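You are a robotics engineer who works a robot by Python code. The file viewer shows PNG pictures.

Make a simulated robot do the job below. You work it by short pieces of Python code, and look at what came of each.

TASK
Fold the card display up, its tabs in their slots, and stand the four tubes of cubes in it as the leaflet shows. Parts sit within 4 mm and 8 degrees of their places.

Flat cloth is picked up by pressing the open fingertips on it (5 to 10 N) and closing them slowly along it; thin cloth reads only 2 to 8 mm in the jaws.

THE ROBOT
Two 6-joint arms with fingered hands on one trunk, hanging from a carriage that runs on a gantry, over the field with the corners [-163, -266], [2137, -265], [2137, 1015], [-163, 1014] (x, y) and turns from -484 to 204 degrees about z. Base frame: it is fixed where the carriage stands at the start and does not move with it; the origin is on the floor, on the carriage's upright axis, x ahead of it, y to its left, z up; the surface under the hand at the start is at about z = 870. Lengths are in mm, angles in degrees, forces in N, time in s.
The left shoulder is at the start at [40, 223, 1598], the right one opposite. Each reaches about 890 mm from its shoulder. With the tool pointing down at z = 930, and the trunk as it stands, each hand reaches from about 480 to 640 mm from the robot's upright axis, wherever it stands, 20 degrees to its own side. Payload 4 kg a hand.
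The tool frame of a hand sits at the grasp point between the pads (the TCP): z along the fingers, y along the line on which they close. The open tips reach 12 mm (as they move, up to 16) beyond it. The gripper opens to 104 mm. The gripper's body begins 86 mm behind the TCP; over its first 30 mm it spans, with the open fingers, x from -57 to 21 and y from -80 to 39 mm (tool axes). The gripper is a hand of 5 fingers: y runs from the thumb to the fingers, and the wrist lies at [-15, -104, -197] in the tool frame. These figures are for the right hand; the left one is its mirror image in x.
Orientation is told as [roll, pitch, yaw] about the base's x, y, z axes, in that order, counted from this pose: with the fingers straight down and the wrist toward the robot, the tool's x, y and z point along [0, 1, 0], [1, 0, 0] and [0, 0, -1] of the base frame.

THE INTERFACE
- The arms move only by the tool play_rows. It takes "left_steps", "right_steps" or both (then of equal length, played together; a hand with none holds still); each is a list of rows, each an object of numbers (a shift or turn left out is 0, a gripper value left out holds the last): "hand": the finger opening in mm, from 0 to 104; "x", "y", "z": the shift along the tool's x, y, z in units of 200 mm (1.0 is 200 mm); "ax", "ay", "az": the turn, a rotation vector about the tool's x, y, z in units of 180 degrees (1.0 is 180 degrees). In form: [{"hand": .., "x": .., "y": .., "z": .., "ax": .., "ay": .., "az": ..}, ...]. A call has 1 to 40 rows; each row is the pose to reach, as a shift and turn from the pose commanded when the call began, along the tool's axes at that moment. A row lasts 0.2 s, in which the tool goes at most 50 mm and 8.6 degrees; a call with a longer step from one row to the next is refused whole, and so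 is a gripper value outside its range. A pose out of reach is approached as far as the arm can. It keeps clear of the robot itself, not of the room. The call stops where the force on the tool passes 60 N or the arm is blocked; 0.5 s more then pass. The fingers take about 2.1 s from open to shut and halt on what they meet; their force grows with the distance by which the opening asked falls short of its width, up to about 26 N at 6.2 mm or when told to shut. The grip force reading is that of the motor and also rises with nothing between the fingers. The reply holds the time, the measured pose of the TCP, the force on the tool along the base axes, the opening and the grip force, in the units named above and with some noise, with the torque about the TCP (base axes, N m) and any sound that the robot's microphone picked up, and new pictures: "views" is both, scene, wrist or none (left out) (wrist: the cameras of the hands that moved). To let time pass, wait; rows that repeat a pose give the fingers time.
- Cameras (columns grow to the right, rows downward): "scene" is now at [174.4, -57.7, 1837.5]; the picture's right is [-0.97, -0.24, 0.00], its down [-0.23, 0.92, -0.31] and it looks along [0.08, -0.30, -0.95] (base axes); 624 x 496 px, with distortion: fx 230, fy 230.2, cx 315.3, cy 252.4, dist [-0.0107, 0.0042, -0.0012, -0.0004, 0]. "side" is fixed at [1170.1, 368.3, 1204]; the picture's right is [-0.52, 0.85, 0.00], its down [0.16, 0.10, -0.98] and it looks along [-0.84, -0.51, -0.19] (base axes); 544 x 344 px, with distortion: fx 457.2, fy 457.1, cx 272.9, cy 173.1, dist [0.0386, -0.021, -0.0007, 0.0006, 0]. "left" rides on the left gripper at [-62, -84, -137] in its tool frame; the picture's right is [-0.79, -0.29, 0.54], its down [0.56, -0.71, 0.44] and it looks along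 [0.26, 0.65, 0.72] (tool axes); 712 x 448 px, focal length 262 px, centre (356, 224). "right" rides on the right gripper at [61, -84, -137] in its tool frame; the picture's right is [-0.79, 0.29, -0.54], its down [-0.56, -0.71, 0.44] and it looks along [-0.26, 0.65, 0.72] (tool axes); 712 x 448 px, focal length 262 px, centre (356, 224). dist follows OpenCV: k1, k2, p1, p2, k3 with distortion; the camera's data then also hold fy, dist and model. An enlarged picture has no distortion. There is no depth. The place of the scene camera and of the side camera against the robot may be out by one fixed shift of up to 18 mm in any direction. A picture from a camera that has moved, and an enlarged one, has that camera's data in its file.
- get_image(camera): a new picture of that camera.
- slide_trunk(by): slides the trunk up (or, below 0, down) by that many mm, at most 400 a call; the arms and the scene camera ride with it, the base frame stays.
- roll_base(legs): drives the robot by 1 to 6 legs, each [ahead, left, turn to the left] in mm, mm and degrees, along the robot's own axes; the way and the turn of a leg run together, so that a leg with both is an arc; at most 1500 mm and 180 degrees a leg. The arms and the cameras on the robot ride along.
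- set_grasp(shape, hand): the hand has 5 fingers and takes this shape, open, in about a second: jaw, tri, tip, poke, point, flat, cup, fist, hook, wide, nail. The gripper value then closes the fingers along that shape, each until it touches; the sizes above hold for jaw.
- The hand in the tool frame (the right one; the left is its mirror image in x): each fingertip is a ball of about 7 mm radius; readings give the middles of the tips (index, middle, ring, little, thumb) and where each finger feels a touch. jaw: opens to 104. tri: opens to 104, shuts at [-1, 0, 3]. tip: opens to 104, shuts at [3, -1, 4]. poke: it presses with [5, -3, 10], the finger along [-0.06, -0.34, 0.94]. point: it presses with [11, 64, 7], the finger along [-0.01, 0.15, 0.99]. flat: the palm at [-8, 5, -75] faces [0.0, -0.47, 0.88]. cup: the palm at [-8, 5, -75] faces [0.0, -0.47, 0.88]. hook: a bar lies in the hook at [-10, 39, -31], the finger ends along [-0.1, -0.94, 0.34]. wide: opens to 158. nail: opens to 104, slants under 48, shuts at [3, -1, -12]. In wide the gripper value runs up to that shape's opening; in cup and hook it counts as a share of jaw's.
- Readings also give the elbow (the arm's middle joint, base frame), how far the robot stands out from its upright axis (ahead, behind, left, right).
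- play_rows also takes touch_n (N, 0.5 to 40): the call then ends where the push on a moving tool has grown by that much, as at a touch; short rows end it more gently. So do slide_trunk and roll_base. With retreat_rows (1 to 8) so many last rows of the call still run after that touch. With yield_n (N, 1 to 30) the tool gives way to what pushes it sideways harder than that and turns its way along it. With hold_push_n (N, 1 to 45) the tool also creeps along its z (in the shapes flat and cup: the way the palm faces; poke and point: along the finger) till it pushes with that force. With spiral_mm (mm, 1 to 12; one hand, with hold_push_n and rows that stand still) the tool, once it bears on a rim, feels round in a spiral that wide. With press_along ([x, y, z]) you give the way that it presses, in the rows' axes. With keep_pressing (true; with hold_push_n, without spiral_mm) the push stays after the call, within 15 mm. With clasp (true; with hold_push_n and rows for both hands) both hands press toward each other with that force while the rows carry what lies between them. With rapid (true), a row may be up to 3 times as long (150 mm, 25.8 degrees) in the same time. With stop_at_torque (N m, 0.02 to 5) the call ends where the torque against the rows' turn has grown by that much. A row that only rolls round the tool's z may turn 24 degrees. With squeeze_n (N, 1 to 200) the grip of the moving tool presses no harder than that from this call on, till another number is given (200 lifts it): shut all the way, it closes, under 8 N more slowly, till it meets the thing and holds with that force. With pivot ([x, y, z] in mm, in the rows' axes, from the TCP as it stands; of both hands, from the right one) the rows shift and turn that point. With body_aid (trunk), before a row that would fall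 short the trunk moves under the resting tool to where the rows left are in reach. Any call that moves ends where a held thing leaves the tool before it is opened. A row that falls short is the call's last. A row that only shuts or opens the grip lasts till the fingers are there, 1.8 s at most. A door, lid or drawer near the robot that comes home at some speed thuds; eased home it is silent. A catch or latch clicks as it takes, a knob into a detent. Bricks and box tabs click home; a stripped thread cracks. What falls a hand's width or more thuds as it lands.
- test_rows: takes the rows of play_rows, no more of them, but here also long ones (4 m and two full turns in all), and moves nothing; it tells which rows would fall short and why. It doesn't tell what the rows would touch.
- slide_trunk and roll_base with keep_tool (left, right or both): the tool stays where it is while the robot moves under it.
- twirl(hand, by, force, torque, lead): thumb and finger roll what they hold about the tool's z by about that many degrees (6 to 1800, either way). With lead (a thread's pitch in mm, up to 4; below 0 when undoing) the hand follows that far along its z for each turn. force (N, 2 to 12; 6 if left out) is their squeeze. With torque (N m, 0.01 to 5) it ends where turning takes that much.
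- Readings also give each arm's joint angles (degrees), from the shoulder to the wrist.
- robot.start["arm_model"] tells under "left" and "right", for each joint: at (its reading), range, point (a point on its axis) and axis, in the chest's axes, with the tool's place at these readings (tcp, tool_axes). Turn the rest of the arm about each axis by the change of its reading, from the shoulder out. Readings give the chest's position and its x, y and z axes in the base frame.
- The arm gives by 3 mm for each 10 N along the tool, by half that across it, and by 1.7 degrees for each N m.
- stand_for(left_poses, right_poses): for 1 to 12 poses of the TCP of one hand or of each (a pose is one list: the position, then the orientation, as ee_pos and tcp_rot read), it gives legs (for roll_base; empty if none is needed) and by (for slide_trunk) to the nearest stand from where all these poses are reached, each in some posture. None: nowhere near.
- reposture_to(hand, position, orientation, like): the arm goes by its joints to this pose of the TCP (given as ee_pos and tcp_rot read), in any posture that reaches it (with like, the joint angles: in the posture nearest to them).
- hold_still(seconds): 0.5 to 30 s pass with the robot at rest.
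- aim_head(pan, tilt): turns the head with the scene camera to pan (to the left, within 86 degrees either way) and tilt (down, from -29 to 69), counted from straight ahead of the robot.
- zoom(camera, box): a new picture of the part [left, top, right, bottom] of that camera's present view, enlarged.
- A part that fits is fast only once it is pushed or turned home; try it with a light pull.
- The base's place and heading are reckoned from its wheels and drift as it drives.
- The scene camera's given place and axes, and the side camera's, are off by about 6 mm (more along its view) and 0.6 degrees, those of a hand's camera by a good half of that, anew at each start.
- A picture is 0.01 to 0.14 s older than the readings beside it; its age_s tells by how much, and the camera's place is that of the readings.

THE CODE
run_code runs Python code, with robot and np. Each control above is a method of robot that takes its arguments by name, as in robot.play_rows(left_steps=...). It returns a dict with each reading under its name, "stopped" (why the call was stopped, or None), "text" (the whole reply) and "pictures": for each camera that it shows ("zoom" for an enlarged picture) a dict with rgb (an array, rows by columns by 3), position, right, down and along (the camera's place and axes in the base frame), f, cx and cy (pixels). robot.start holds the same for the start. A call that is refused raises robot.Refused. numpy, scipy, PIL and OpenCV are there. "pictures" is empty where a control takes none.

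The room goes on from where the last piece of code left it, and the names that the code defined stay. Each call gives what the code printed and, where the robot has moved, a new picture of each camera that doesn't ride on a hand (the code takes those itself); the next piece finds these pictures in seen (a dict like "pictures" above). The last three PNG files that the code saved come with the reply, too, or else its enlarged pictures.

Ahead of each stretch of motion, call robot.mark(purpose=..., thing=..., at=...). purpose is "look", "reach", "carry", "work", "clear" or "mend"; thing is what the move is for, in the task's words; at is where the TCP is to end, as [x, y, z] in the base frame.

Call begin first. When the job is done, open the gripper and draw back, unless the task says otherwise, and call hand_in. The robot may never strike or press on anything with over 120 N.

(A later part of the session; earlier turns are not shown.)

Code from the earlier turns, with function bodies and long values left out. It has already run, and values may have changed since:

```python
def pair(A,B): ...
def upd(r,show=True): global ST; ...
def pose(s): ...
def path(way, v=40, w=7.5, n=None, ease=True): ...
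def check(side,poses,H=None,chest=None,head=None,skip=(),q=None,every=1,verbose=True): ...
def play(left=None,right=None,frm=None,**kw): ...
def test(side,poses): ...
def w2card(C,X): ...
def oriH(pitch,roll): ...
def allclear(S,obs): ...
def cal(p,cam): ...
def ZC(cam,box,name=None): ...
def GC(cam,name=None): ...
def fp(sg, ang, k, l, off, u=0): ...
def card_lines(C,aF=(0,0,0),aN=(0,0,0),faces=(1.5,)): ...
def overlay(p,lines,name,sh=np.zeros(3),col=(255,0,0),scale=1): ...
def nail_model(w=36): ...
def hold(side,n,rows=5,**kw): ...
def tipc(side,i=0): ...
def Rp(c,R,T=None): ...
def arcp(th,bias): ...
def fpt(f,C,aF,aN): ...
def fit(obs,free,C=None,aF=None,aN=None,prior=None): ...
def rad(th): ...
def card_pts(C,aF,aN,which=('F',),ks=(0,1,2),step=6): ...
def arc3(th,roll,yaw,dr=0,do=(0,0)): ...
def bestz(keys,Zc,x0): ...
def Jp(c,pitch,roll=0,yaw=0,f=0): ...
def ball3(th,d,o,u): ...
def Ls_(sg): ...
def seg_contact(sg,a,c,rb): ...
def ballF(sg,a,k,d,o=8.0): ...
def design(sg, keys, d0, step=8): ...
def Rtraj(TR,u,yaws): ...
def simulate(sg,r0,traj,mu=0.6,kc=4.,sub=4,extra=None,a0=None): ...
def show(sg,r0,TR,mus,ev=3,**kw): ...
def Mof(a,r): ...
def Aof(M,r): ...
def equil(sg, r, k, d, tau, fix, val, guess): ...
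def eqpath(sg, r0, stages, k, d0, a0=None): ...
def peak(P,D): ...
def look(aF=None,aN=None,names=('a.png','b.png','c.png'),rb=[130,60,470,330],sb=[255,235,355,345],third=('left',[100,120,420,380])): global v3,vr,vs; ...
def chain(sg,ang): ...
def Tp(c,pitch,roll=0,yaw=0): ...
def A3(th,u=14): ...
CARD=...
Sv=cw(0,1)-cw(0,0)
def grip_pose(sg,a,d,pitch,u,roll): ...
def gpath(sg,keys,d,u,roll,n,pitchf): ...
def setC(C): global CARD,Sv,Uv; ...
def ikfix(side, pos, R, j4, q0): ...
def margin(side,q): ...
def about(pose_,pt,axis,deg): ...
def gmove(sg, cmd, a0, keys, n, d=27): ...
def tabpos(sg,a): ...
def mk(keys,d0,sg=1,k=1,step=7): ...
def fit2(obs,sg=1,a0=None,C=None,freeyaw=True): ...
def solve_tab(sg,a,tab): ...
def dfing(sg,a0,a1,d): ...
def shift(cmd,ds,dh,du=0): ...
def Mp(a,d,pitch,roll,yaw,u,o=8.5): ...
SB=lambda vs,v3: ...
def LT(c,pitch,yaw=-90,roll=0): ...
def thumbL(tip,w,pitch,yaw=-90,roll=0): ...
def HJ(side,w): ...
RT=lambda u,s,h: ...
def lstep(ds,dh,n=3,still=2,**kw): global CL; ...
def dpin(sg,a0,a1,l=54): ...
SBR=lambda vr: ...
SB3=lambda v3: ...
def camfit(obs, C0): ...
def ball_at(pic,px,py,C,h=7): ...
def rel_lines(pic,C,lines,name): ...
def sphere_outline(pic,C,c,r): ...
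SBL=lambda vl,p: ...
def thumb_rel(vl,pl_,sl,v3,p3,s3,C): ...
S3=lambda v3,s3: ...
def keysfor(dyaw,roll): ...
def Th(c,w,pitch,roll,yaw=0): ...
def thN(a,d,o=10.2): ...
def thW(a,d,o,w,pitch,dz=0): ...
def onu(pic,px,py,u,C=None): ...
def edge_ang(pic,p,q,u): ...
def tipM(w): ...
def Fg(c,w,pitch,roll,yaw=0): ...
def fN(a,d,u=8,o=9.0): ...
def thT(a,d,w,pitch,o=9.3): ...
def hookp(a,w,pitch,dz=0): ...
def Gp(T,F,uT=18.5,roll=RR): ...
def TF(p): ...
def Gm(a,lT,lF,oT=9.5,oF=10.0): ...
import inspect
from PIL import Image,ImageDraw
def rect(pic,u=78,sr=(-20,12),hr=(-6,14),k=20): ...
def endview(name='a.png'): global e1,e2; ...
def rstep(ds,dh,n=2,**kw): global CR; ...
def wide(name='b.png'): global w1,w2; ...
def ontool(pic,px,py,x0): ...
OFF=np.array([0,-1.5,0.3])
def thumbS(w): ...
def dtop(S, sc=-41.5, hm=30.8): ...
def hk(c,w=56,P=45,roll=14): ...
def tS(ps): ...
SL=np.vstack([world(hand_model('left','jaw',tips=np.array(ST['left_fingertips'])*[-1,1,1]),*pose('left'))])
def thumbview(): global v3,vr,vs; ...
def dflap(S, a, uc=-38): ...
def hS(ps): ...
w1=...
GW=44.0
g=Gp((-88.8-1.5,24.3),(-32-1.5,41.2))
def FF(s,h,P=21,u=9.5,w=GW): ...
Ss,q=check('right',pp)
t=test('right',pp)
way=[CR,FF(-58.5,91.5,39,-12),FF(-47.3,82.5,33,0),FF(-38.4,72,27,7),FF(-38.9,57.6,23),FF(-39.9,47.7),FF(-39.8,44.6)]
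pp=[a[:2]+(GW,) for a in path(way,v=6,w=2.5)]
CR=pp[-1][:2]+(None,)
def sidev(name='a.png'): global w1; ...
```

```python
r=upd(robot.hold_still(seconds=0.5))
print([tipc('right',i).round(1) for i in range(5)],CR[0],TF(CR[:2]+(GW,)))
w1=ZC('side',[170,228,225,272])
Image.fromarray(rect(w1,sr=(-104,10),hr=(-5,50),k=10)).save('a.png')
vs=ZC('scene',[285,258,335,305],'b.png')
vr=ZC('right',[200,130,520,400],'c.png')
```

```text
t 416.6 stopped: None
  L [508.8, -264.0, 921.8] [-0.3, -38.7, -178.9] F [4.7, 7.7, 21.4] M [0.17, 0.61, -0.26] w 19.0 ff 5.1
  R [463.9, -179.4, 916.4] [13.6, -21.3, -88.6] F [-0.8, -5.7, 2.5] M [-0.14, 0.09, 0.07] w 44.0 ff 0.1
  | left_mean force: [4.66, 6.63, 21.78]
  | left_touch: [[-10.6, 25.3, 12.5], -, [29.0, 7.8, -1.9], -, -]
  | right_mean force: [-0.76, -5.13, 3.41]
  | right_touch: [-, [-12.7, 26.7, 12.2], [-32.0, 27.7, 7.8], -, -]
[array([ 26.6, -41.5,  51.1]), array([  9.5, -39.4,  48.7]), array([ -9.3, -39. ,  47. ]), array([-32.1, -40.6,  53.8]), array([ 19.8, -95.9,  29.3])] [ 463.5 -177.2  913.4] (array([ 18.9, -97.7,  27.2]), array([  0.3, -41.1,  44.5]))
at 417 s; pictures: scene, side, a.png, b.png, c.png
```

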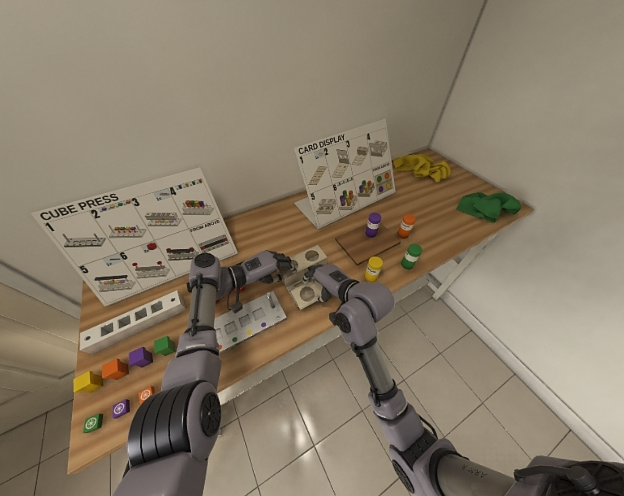

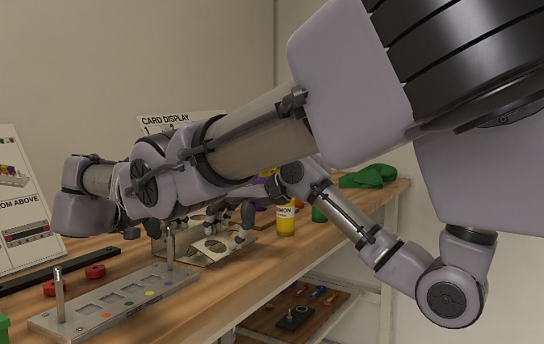

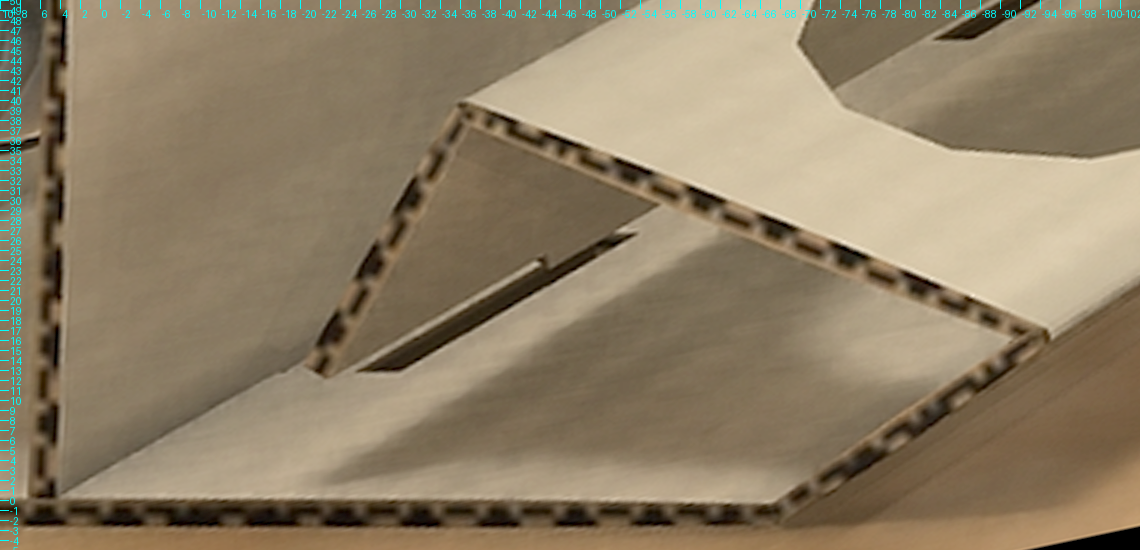

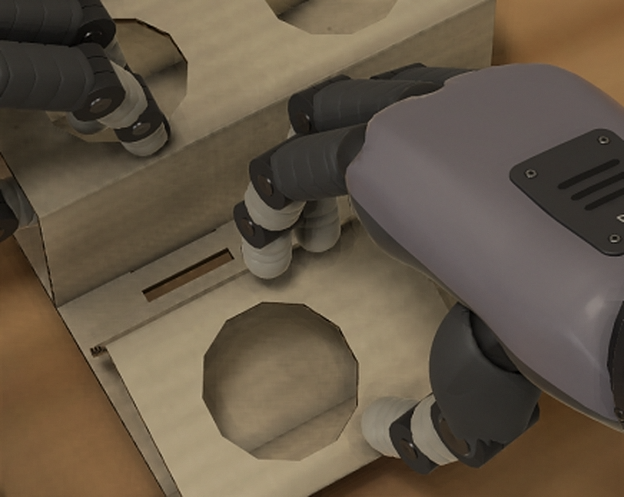

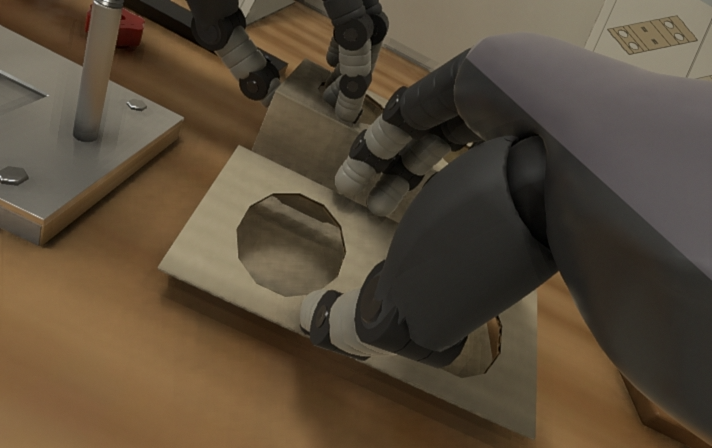

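```python
way=[CR[:2]+(GW,),FF(-33,54),FF(-35,71,24),FF(-47,89,29),FF(-62,95,32)]
pp=[a[:2]+(None,) for a in path(way,v=10,w=3)]
t=test('right',pp);print(t[:60])
robot.mark(purpose='mend',thing='low flap of the card display: free the fingertips from its edge',at=[float(v) for v in pp[-1][0]])
r=play(right=pp,frm={'right':CR[:2]});CR=pp[-1]
print([tipc('right',i).round(1) for i in range(5)])
w1=ZC('side',[160,200,230,272])
Image.fromarray(rect(w1,sr=(-110,16),hr=(-6,90),k=7)).save('a.png')
v3=ZC('side',[165,195,270,280],'b.png')
```

```text
every row is in reach
right fingertips at the last pose, as 
t 418.7 stopped: None
  L [508.8, -264.0, 921.7] [-0.3, -38.7, -178.7] F [5.1, 4.1, 22.1] M [0.21, 0.68, -0.19] w 19.0 ff 5.0
  R [463.5, -156.4, 958.8] [13.7, -31.8, -88.5] F [-0.5, 0.7, 0.6] M [-0.03, -0.06, -0.03] w 43.4 ff 0.1
  | left_touch: [[-11.2, 25.3, 11.8], -, [28.5, 8.3, -2.1], -, -]
  | right joints allow a turn about the tool's z of: [10.0, -120.0]
[array([ 26.8, -66.4,  98.3]), array([  9.8, -63.8,  96.3]), array([ -9. , -63. ,  94.7]), array([-31.9, -65.8, 101.1]), array([  19.9, -115.9,   67. ])]
at 419 s; pictures: scene, side, a.png, b.png
```

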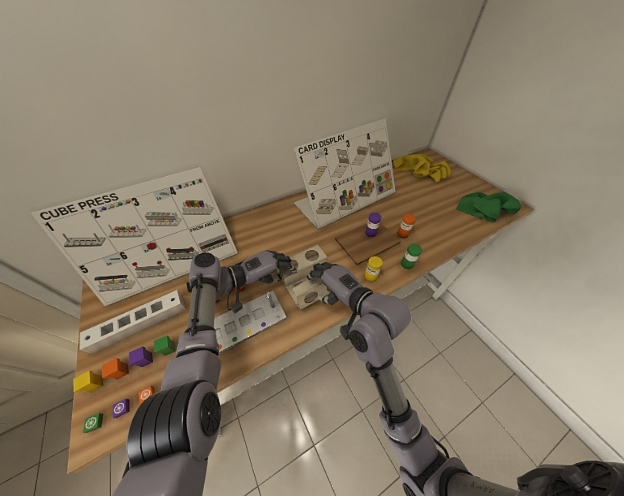

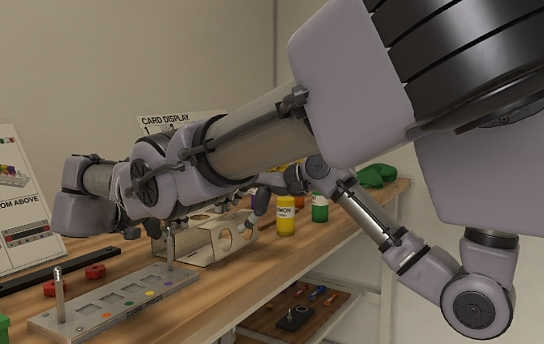

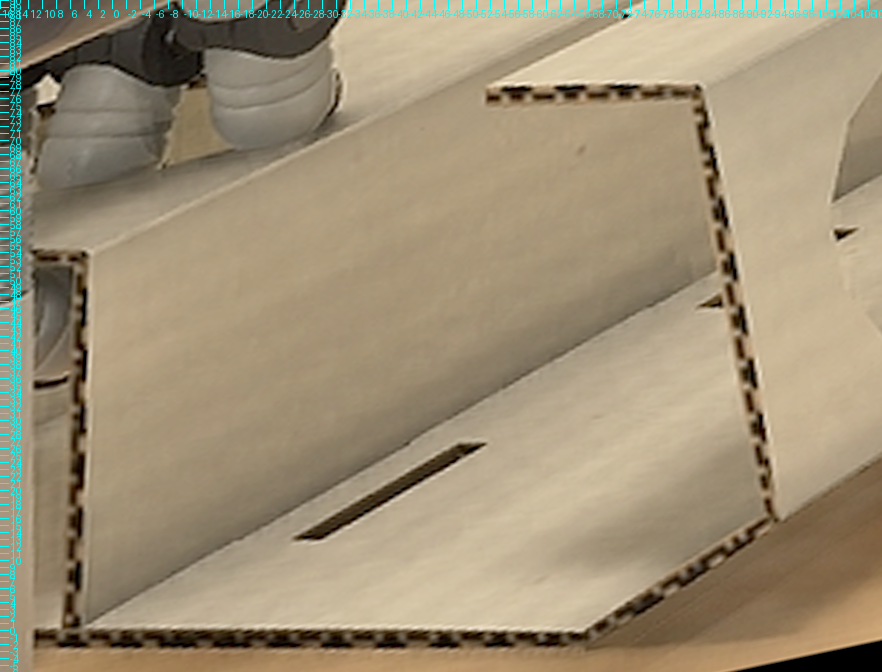

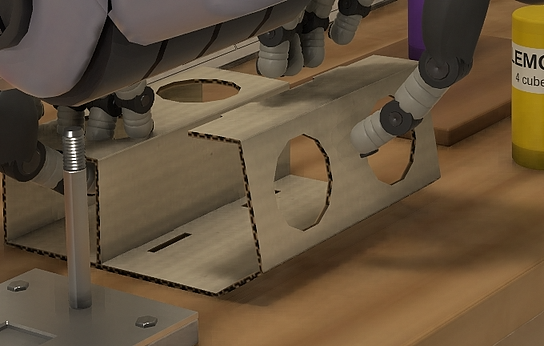

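```python
from scipy.optimize import brentq
AN=np.array([34,65.8,80.7])
def Gst(a4,tabh,lT=29,oT=9.5,oF=9.7,a6=80.7,w=GW,ret=False):
    a5=brentq(lambda x:tabpos(-1,[a4,x,a6])[1]-tabh,60,150);a=np.array([a4,a5,a6])
    T=ballF(-1,a,0,lT,oT)+OFF[1:]
    lF=brentq(lambda l:Gp(T,ballF(-1,a,1,l,oF)+OFF[1:])[2]-w,20,70);g=Gp(T,ballF(-1,a,1,lF,oF)+OFF[1:])
    if ret: return a.round(1),round(lF,1),tabpos(-1,a).round(1),round(float(np.degrees(np.arcsin(g[1][:,2]@Sv))),1),[x.round(1) for x in TF(g)]
    return g
for a4,th,lT,oT in ((34,9,38,12),(38,7,36,9),(46,6,33,9.5),(56,5,31,9.5),(66,4,30,9.5),(68,0,30,9.5),(80,0,28,9.5),(90,-3,27,9.5)): print(Gst(a4,th,lT,oT,ret=True))
def arc(i,P,l=46,o=9.7): 
    i=np.radians(i);return FF(-94.5+l*np.cos(i)-o*np.sin(i),16.4+l*np.sin(i)+o*np.cos(i),P)
way=[CR[:2]+(GW,),FF(-88,92,35),FF(-101,79,37),arc(80,37,47,11),arc(62,35),arc(45,32),arc(30,30),Gst(34,9,38,12),Gst(38,7,36,9),Gst(46,6,33),Gst(56,5,31),Gst(66,4,30)]
pp=path(way,v=8,w=3)
for a in pp: print([x.round(1) for x in TF(a)],dflap(tS(a),AN).round(),dflap(hS(a),AN).round())
Ss,q=check('right',pp);t=test('right',pp);print(t[:200])
```

```text
(array([ 34. , 125.5,  80.7]), 44.7, array([-20.2,   9. ]), 34.7, [array([  18.5, -108.1,   10.1]), array([ -0.1, -58. ,  41.4])])
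(array([ 38. , 124.5,  80.7]), 48.3, array([-19.4,   7. ]), 31.7, [array([  18.5, -103.8,   13.9]), array([ -0.1, -52. ,  42.3])])
(array([ 46. , 119.8,  80.7]), 48.8, array([-17.2,   6. ]), 30.4, [array([ 18.5, -99.7,  15.9]), array([ -0.1, -47.2,  43.2])])
(array([ 56. , 113.3,  80.7]), 49.0, array([-13.9,   5. ]), 27.8, [array([ 18.5, -95.1,  19.2]), array([ -0.1, -41.4,  43.9])])
(array([ 66. , 106.3,  80.7]), 48.8, array([-10.2,   4. ]), 24.9, [array([ 18.5, -90.8,  22.3]), array([ -0.1, -35.8,  44.2])])
(array([ 68. , 107.9,  80.7]), 48.9, array([-10.8,   0. ]), 21.6, [array([ 18.5, -89.9,  23.1]), array([ -0.1, -33.8,  41.7])])
(array([80. , 97.4, 80.7]), 48.3, array([-5.1, -0. ]), 20.5, [array([ 18.5, -84.1,  24.7]), array([ -0.1, -27.6,  42.2])])
(array([90. , 90.4, 80.7]), 47.8, array([-1.2, -3. ]), 17.5, [array([ 18.5, -79.4,  25.8]), array([ -0.1, -22. ,  40.2])])
[array([  18.9, -119.6,   66.9]), array([  0.3, -67.6,  95. ])] [46. 99. 21. 26.] [48. 99. 17.  9.]
[array([  18.9, -127. ,   65.7]), array([  0.3, -75.4,  94.6])] [49. 99. 28. 34.] [50. 99. 13.  9.]
[array([  18.9, -134.2,   63.7]), array([  0.3, -83.1,  93.5])] [52. 99. 35. 41.] [53. 99.  9.  7.]
[array([  18.9, -141.2,   60.8]), array([  0.3, -90.6,  91.5])] [54. 99. 42. 49.] [56. 99.  7.  6.]
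[array([  18.9, -147.1,   56. ]), array([  0.3, -97. ,  87.5])] [56. 47. 50. 56.] [57. 48.  6.  7.]
[array([  18.9, -151.3,   49.5]), array([   0.3, -101.6,   81.6])] [55. 50. 72. 62.] [57. 51.  7.  9.]
[array([  18.9, -151.4,   41.8]), array([   0.3, -101.8,   74.1])] [52. 48. 80. 65.] [50. 50.  6.  8.]
[array([  18.9, -149.4,   34.4]), array([  0.3, -99.8,  66.6])] [47. 45. 85. 68.] [42. 47.  3.  9.]
[array([  18.9, -143.1,   31.5]), array([  0.3, -93.3,  63.3])] [40. 38. 79. 64.] [39. 40. -4.  4.]
[array([  18.9, -135.8,   31.3]), array([  0.3, -85.4,  62.1])] [33. 31. 70. 59.] [35. 33. -8. -3.]
[array([  18.9, -128.8,   30.2]), array([  0.3, -77.6,  59.6])] [26. 24. 61. 55.] [28. 26. -8. -8.]
[array([  18.9, -122.4,   28. ]), array([  0.3, -70.1,  55.7])] [20. 17. 53. 52.] [21. 19. -5. -9.]
[array([  18.9, -116.4,   24.4]), array([  0.3, -63.5,  50.7])] [13. 11. 47. 52.] [14. 13. -2. -9.]
[array([  18.8, -112.3,   18.1]), array([  0.2, -59.7,  45.1])] [ 7.  6. 47. 53.] [  8.   7.  -2. -10.]
[array([  18.6, -110.3,   13. ]), array([  0.1, -59.1,  42.6])] [ 5.  4. 47. 54.] [  6.   6.  -5. -11.]
[array([  18.5, -106.8,   11. ]), array([ -0.1, -56.1,  41.6])] [ 2.  2. 45. 52.] [  3.   4.  -5. -11.]
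[array([  18.5, -102.7,   14.5]), array([ -0.1, -50.6,  42.6])] [-3. -3. 38. 44.] [ -1.  -2.  -0. -11.]
[array([ 18.5, -96.8,  17.9]), array([ -0.1, -43.6,  43.7])] [-7. -8. 29. 36.] [ -6.  -7.   8. -10.]
[array([ 18.5, -92.5,  21.1]), array([ -0.1, -38.1,  44.2])] [-3. -8. 19. 29.] [-3. -8. 12. -8.]
[array([ 18.5, -90.8,  22.3]), array([ -0.1, -35.8,  44.2])] [-1. -8. 15. 26.] [-1. -8. 10. -6.]
right n 20 ikerr 0.2 margin (np.float64(6.4), 'J1', 3) clear (7, 'table', 15) q end [  2.  -3. 121.  12. -60.  -0.]
every row is in reach
right fingertips at the last pose, as now bent (base frame): [[473.0, -208.0, 920.0], [456.0, -211.0, 917.0], [437.0, -212.0, 916.0], [414.0, -210.0, 923.0], [464.0, -156.0, 894.
at 419 s; pictures: scene, side
```

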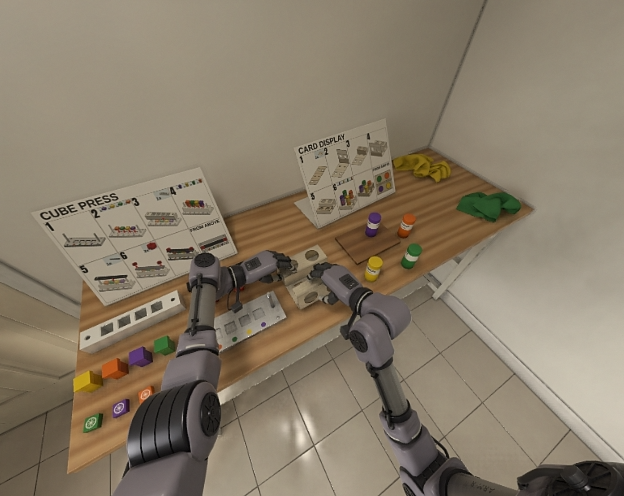

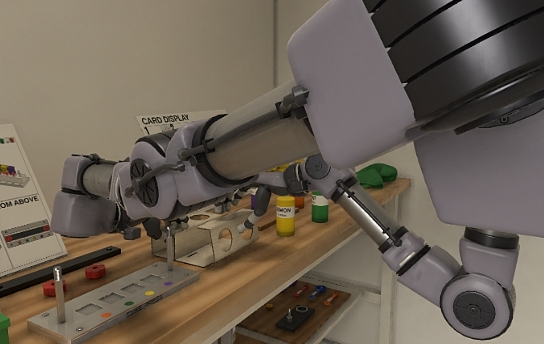

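```python
way=[CR[:2]+(GW,),FF(-88,92,35),FF(-101,79,37),arc(80,37,47,11),arc(62,35),arc(45,32),arc(30,30),Gst(34,9,38,12),Gst(38,7,36,9),Gst(46,6,33),Gst(56,5,30.5),Gst(64,4,29.5)]
pp=[a[:2]+(None,) for a in path(way,v=8,w=3)]
robot.mark(purpose='work',thing='low flap of the card display: fold it up',at=[float(v) for v in pp[-1][0]])
r=play(right=pp+[pp[-1]],frm={'right':CR[:2]});CR=pp[-1]
print([tipc('right',i).round(1) for i in range(5)])
sidev()
v3=ZC('side',[165,205,270,280],'b.png')
```

```text
t 423.2 stopped: None
  L [509.4, -262.6, 920.1] [-0.2, -38.7, -178.6] F [4.3, 2.9, 21.2] M [0.22, 0.63, -0.16] w 19.4 ff 5.0
  R [462.9, -178.6, 910.3] [13.8, -26.9, -88.7] F [0.5, 2.8, 1.0] M [0.01, 0.0, -0.01] w 44.9 ff 0.0
  | left_touch: [[-10.7, 24.6, 12.0], -, [29.0, 8.4, -1.8], -, -]
  | right_touch: [-, -, [-31.6, 29.6, 8.4], -, [-0.3, -25.8, 3.4]]
  | right joints allow a turn about the tool's z of: [10.0, -120.0]
[array([ 25.6, -43.2,  47.6]), array([  8.5, -40.9,  45.4]), array([ -9.6, -40.1,  44.9]), array([-33.2, -42.5,  50.2]), array([ 18.6, -96.1,  20.3])]
at 423 s; pictures: scene, side, a.png, b.png
```

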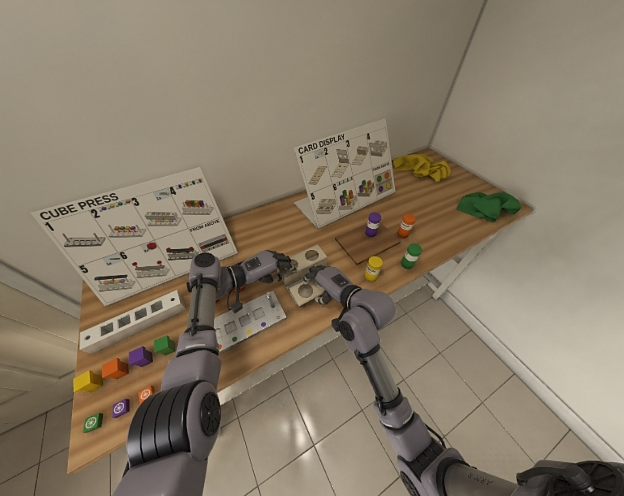

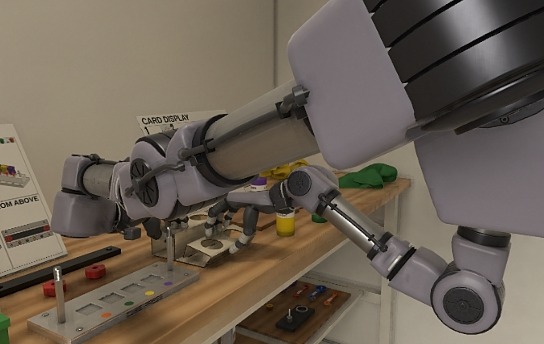

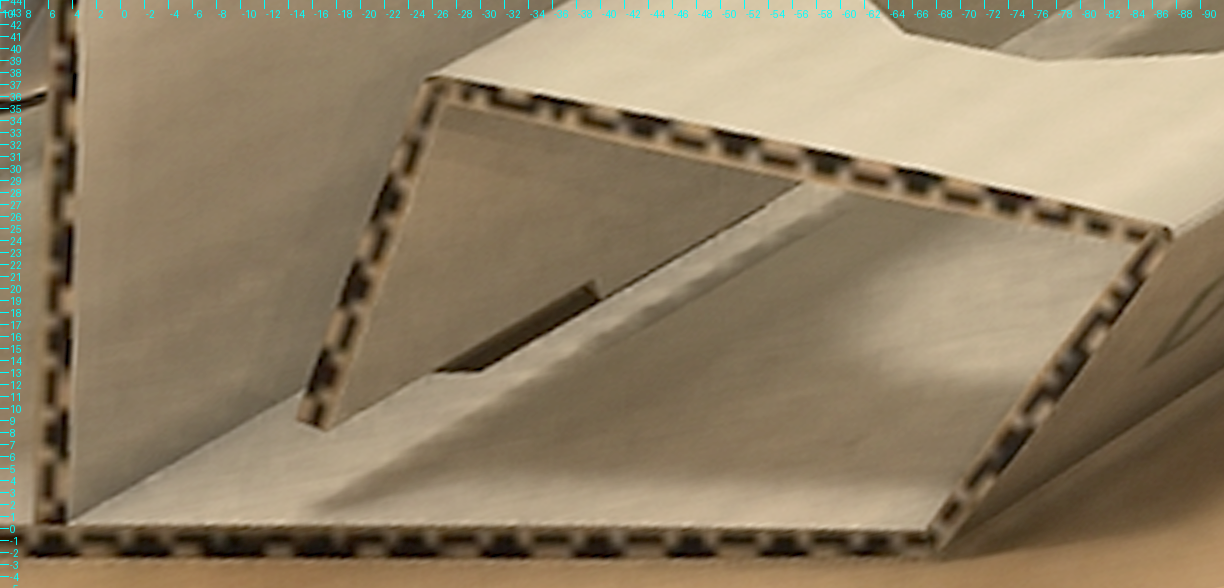

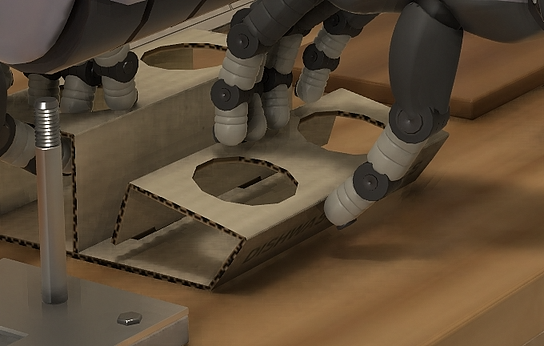

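```python
p,R=pose('right')
err=CR[0]-p;print(err,w2card(CARD,CR[0])-w2card(CARD,p))
g=Gst(67,1.5,30);tg=(g[0]+err*.8,g[1],None);print(Gst(67,1.5,30,ret=True),w2card(CARD,tg[0])-w2card(CARD,CR[0]))
pp=path([CR[:2],tg[:2]],v=2,w=1.5)
r=play(right=pp+[pp[-1]],frm={'right':CR[:2]});CR=pp[-1]
print([tipc('right',i).round(1) for i in range(5)],TF(CR[:2]+(GW,)))
sidev()
endview('b.png')
```

```text
[ 0.3 -3.5 -0.3] [ 0.2  3.5 -0.3]
(array([ 67. , 107.5,  80.7]), 48.9, array([-10.6,   1.5]), 22.9, [array([ 18.5, -90.4,  22.7]), array([ -0.1, -34.7,  42.6])]) [ 0.2  4.6 -0.1]
t 424.4 stopped: None
  L [509.4, -262.6, 920.1] [-0.2, -38.7, -178.6] F [3.5, 2.6, 22.1] M [0.23, 0.65, -0.17] w 19.4 ff 5.4
  R [463.7, -183.8, 908.7] [14.0, -23.6, -88.7] F [-0.4, 2.5, 0.5] M [-0.02, 0.01, 0.04] w 43.7 ff 0.1
  | left_touch: [[-11.0, 24.7, 11.9], -, [29.2, 8.2, -1.8], -, -]
  | right_touch: [-, -, [-31.3, 29.2, 7.9], -, [-0.5, -24.2, 3.4]]
  | right joints allow a turn about the tool's z of: [10.0, -120.0]
[array([ 26.3, -37.5,  44.6]), array([  9.2, -35.2,  42.1]), array([ -8.9, -34.5,  41.5]), array([-32.5, -36.5,  46.9]), array([ 19.2, -90.2,  20.9])] (array([ 18.7, -87.6,  22.5]), array([  0.1, -31.9,  42.4]))
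at 424 s; pictures: scene, side, a.png, b.png
```

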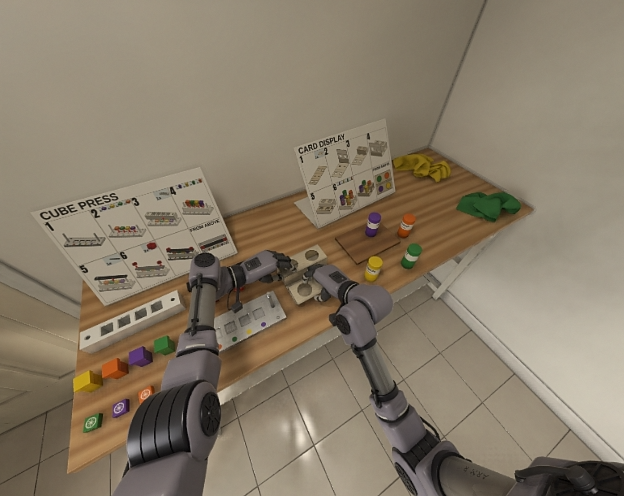

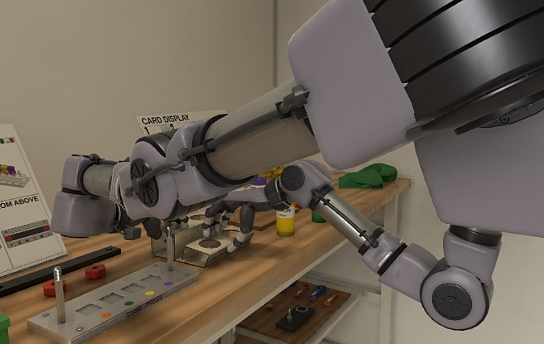

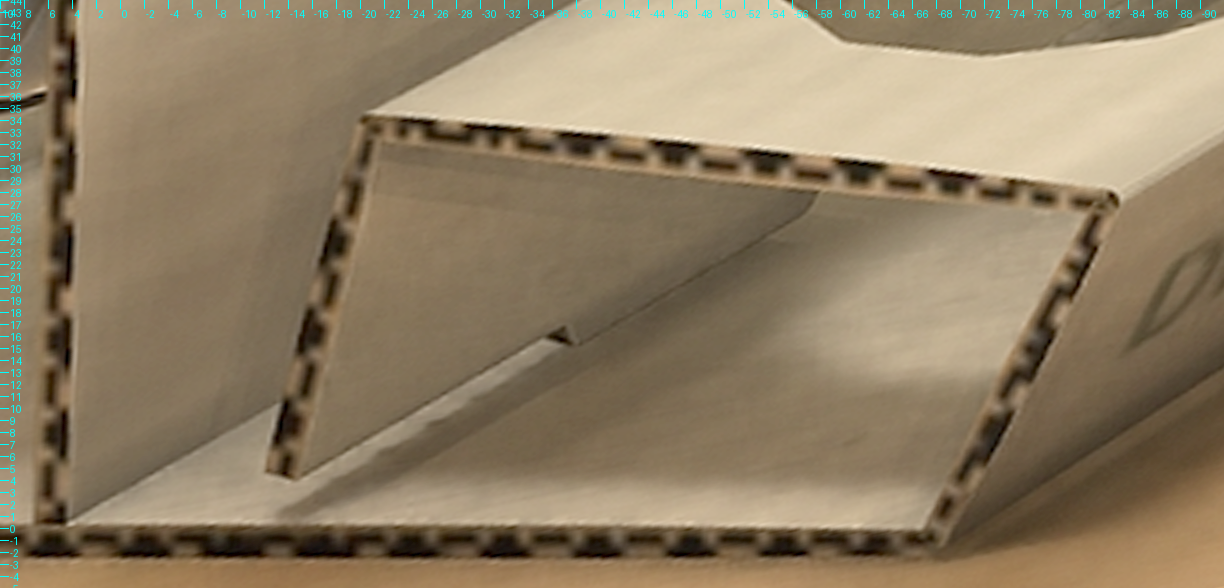

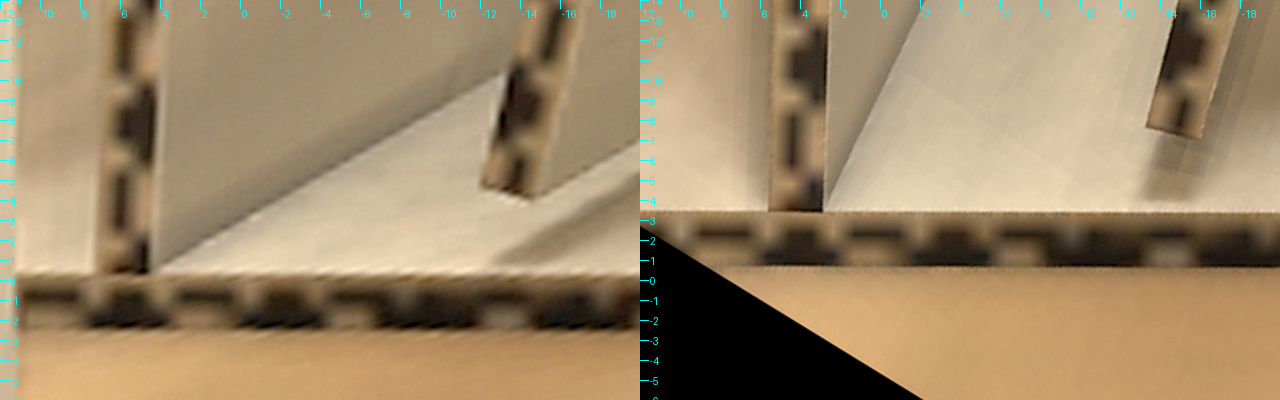

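```python
r=rstep(3.5,-8.0,5)
sidev()
endview('b.png')
```

```text
t 426.1 stopped: None
  L [509.4, -262.7, 920.1] [-0.2, -38.7, -178.6] F [3.1, 2.1, 21.1] M [0.16, 0.63, -0.2] w 19.4 ff 4.8
  R [463.5, -190.3, 908.8] [13.5, -24.6, -88.5] F [3.3, 7.0, 13.4] M [-0.33, 0.26, 0.04] w 43.8 ff 0.1
  | left_touch: [[-11.1, 24.7, 11.8], -, [29.1, 7.7, -1.8], -, -]
  | right_touch: [-, [-13.4, 29.1, 11.3], [-31.4, 29.1, 7.0], -, [-0.2, -23.3, 4.2]]
  | right joints allow a turn about the tool's z of: [10.0, -120.0]
[array([  9.1, -27.8,  43.1]), array([ -9.2, -28.1,  42.3]), array([ 18.7, -83.5,  20.5])] [ 463.6 -190.2  901.9] None
at 426 s; pictures: scene, side, a.png, b.png
```

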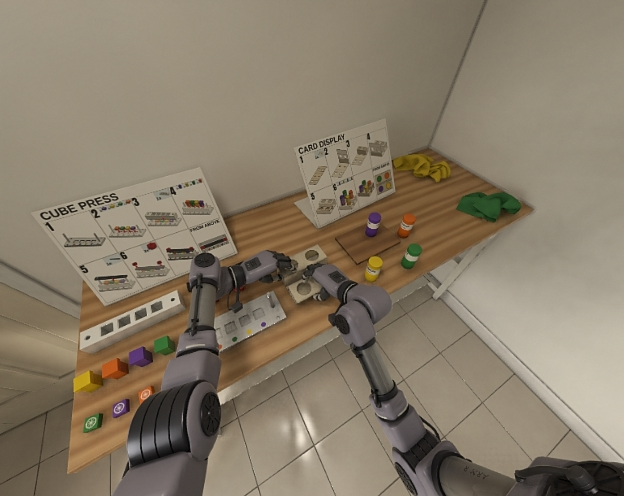

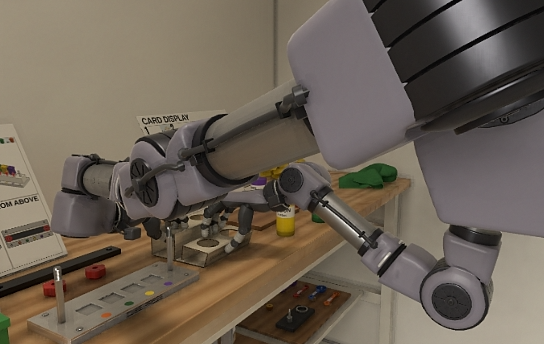

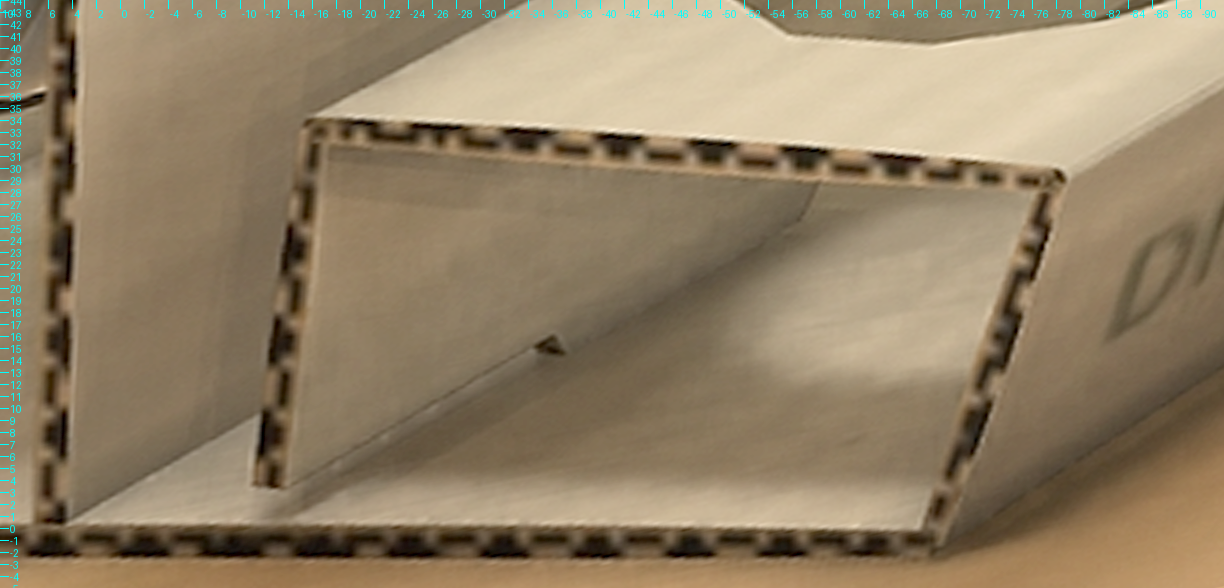

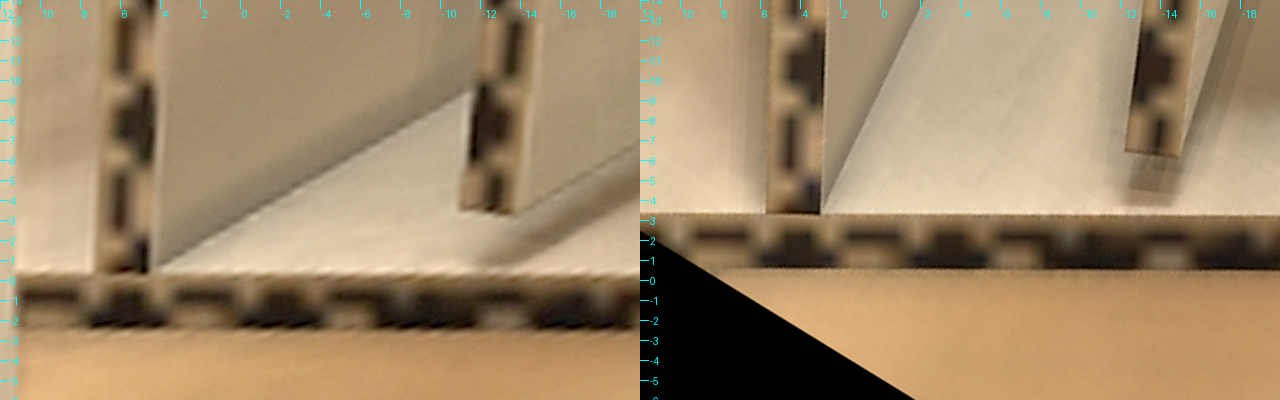

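```python
r=rstep(5.0,0.0,4)
sidev()
endview('b.png')
```

```text
t 427.6 stopped: None
  L [509.3, -262.8, 920.1] [-0.2, -38.7, -178.6] F [3.1, 2.9, 21.3] M [0.22, 0.58, -0.12] w 19.4 ff 4.2
  R [463.4, -193.5, 908.9] [13.5, -24.6, -88.6] F [1.9, 7.8, 12.9] M [-0.26, 0.27, -0.02] w 43.8 ff 0.0
  | left_touch: [[-11.3, 24.8, 12.0], -, [28.6, 8.0, -2.6], -, -]
  | right_touch: [-, [-14.1, 28.3, 12.0], [-32.2, 28.9, 7.1], -, [0.0, -25.7, 4.2]]
  | right joints allow a turn about the tool's z of: [10.0, -120.0]
[array([  9.6, -24.5,  41.5]), array([ -8.8, -24.7,  41.8]), array([ 18.7, -82. ,  20.2])] [ 463.7 -195.2  901.9] None
at 428 s; pictures: scene, side, a.png, b.png
```

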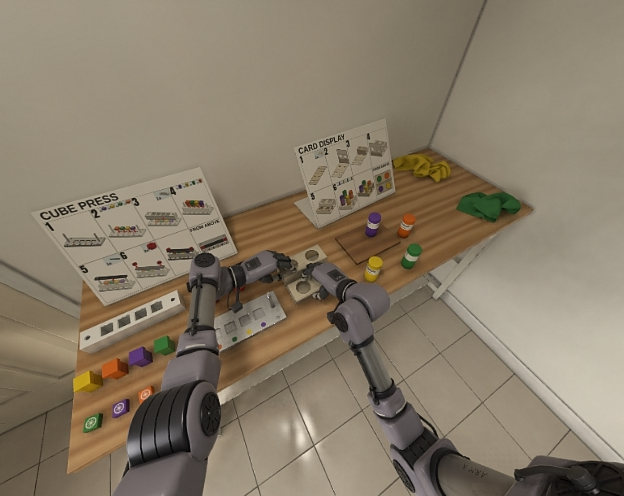

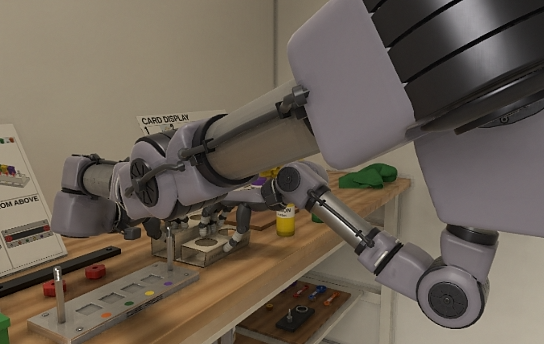

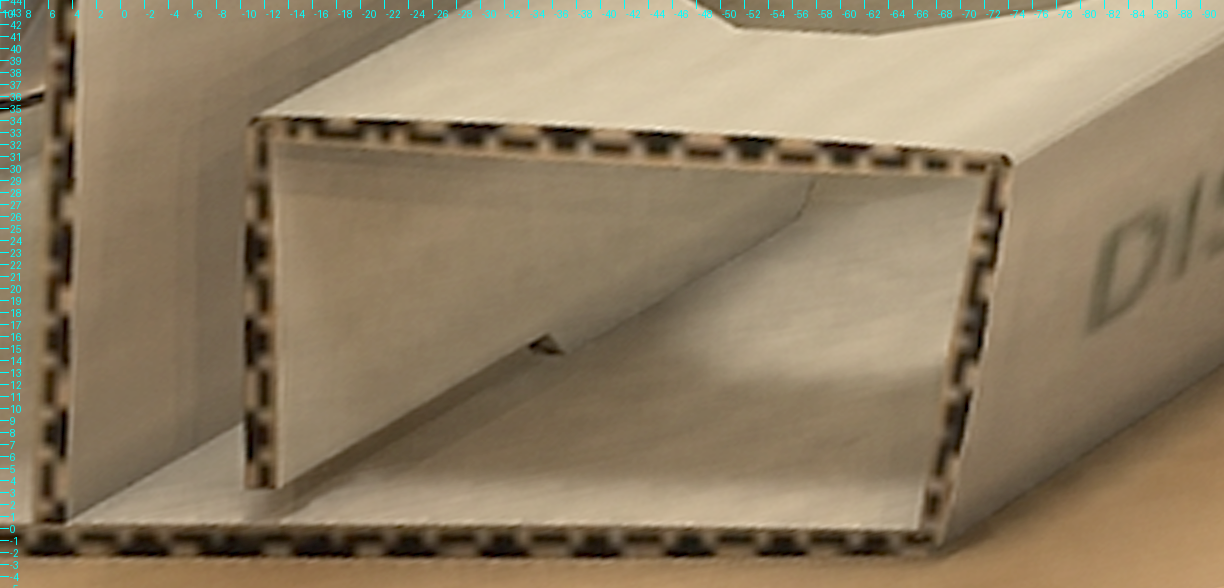

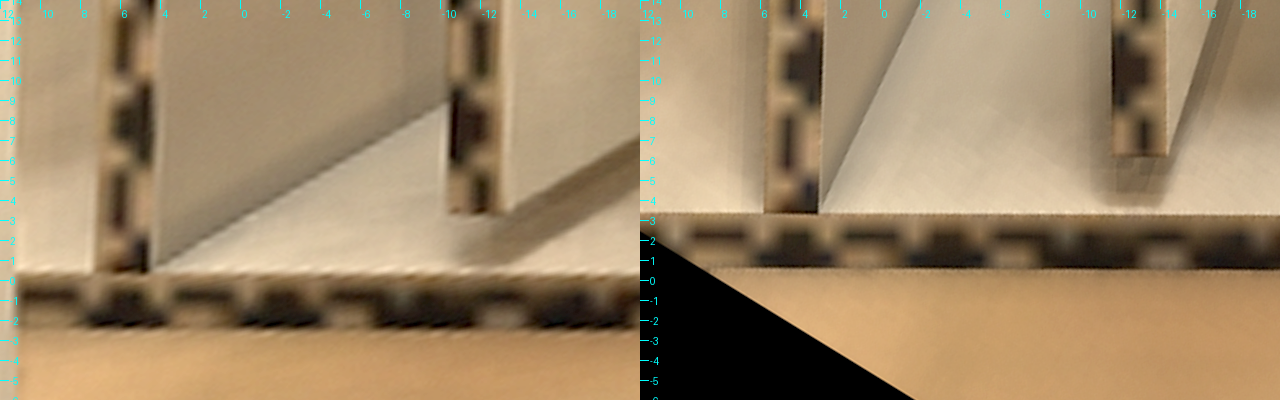

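```python
r=rstep(5.0,0.3,4)
sidev()
endview('b.png')
```

```text
t 429.1 stopped: None
  L [509.2, -262.9, 920.1] [-0.2, -38.7, -178.6] F [3.5, 2.7, 21.0] M [0.22, 0.63, -0.15] w 19.4 ff 5.1
  R [463.0, -198.5, 907.9] [13.7, -24.0, -88.7] F [-1.3, 6.2, 11.6] M [-0.09, 0.13, 0.06] w 43.6 ff 0.1
  | left_touch: [[-11.1, 24.1, 12.4], -, [29.3, 8.3, -1.5], -, -]
  | right_touch: [-, [-13.8, 26.8, 11.1], [-31.4, 31.7, 7.7], -, [0.6, -24.0, 4.9]]
  | right joints allow a turn about the tool's z of: [10.0, -120.0]
[array([  7.8, -21.9,  41.5]), array([-10.5, -17.6,  39.8]), array([ 17.8, -74.8,  20.6])] [ 463.9 -200.2  902.2] None
at 429 s; pictures: scene, side, a.png, b.png
```

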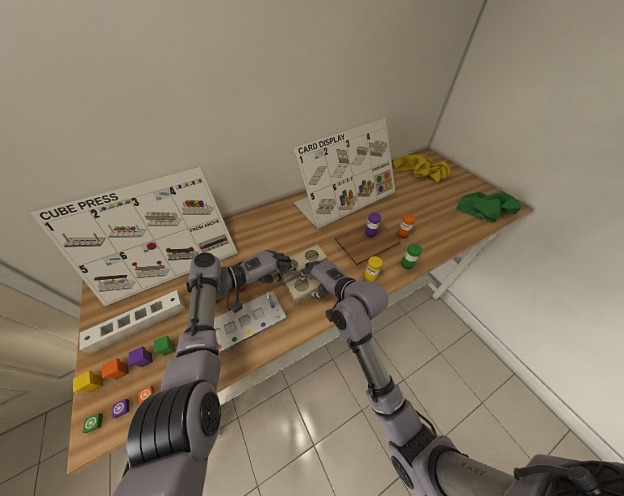

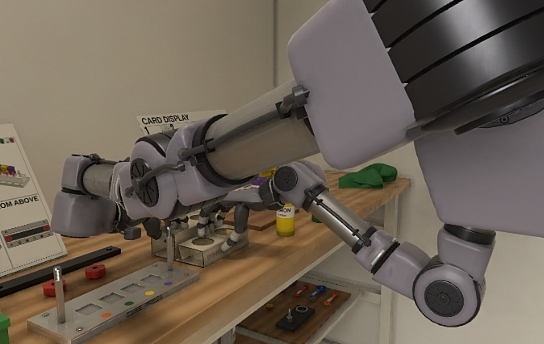

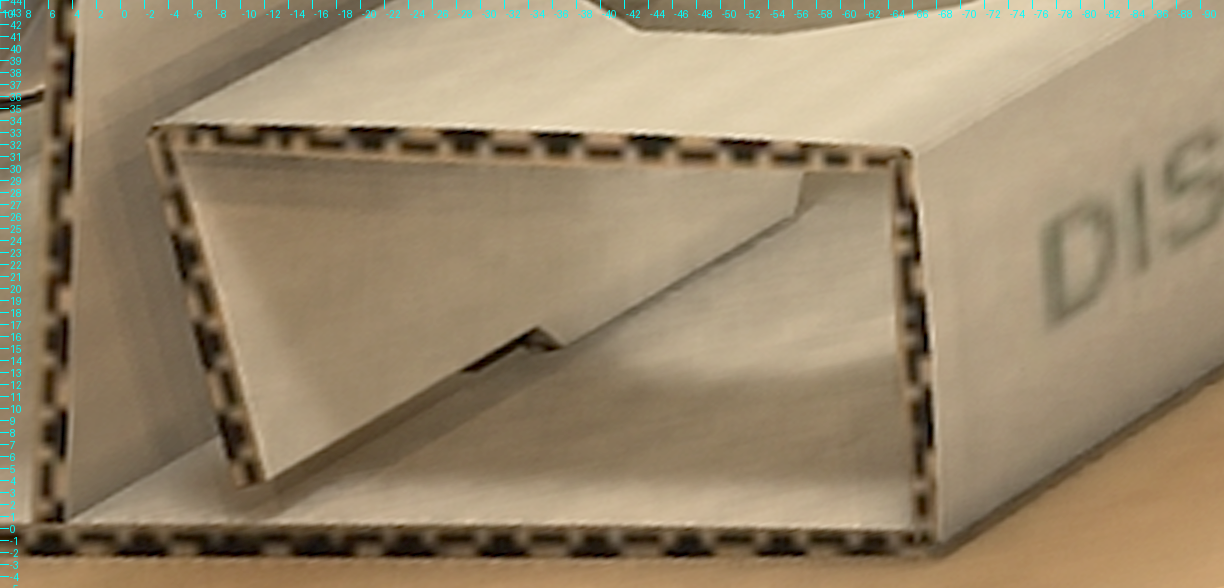

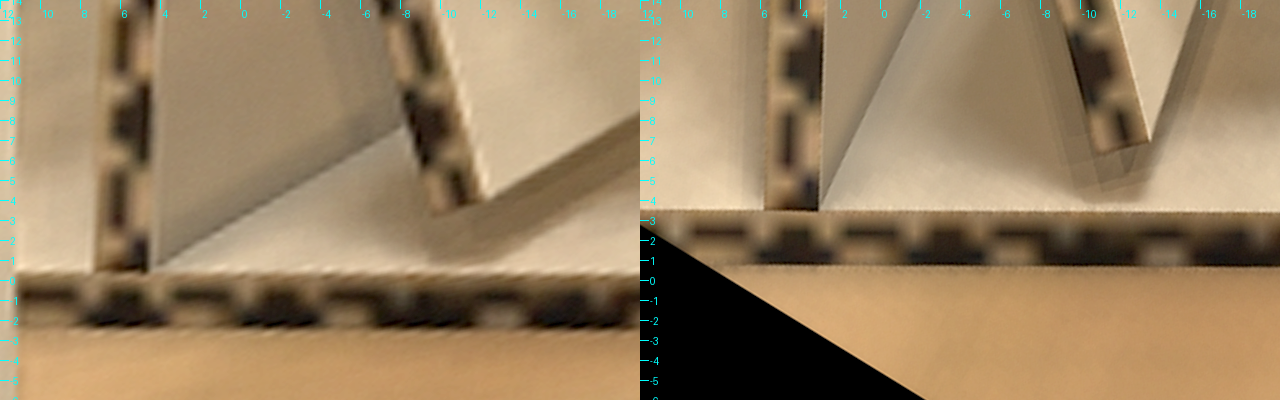

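```python
r=rstep(-3.0,2.0,3)
sidev()
endview('b.png')
```

```text
t 430.4 stopped: None
  L [509.2, -263.1, 920.1] [-0.2, -38.7, -178.8] F [4.2, 3.5, 21.8] M [0.24, 0.63, -0.18] w 19.4 ff 4.8
  R [464.1, -197.6, 908.6] [13.7, -24.3, -88.8] F [-1.0, 0.0, 7.0] M [-0.21, 0.12, -0.02] w 43.4 ff 0.1
  | left_touch: [[-11.0, 24.7, 11.6], -, [29.0, 8.8, -1.5], -, -]
  | right_touch: [-, [-14.1, 29.0, 12.4], [-31.6, 28.9, 8.0], -, [-1.6, -22.1, 5.6]]
  | right joints allow a turn about the tool's z of: [10.0, -120.0]
[array([  9.8, -19.5,  42. ]), array([ -9.1, -21.3,  41.6]), array([ 18.3, -75.1,  22.1])] [ 463.8 -197.2  904.2] None
at 430 s; pictures: scene, side, a.png, b.png
```

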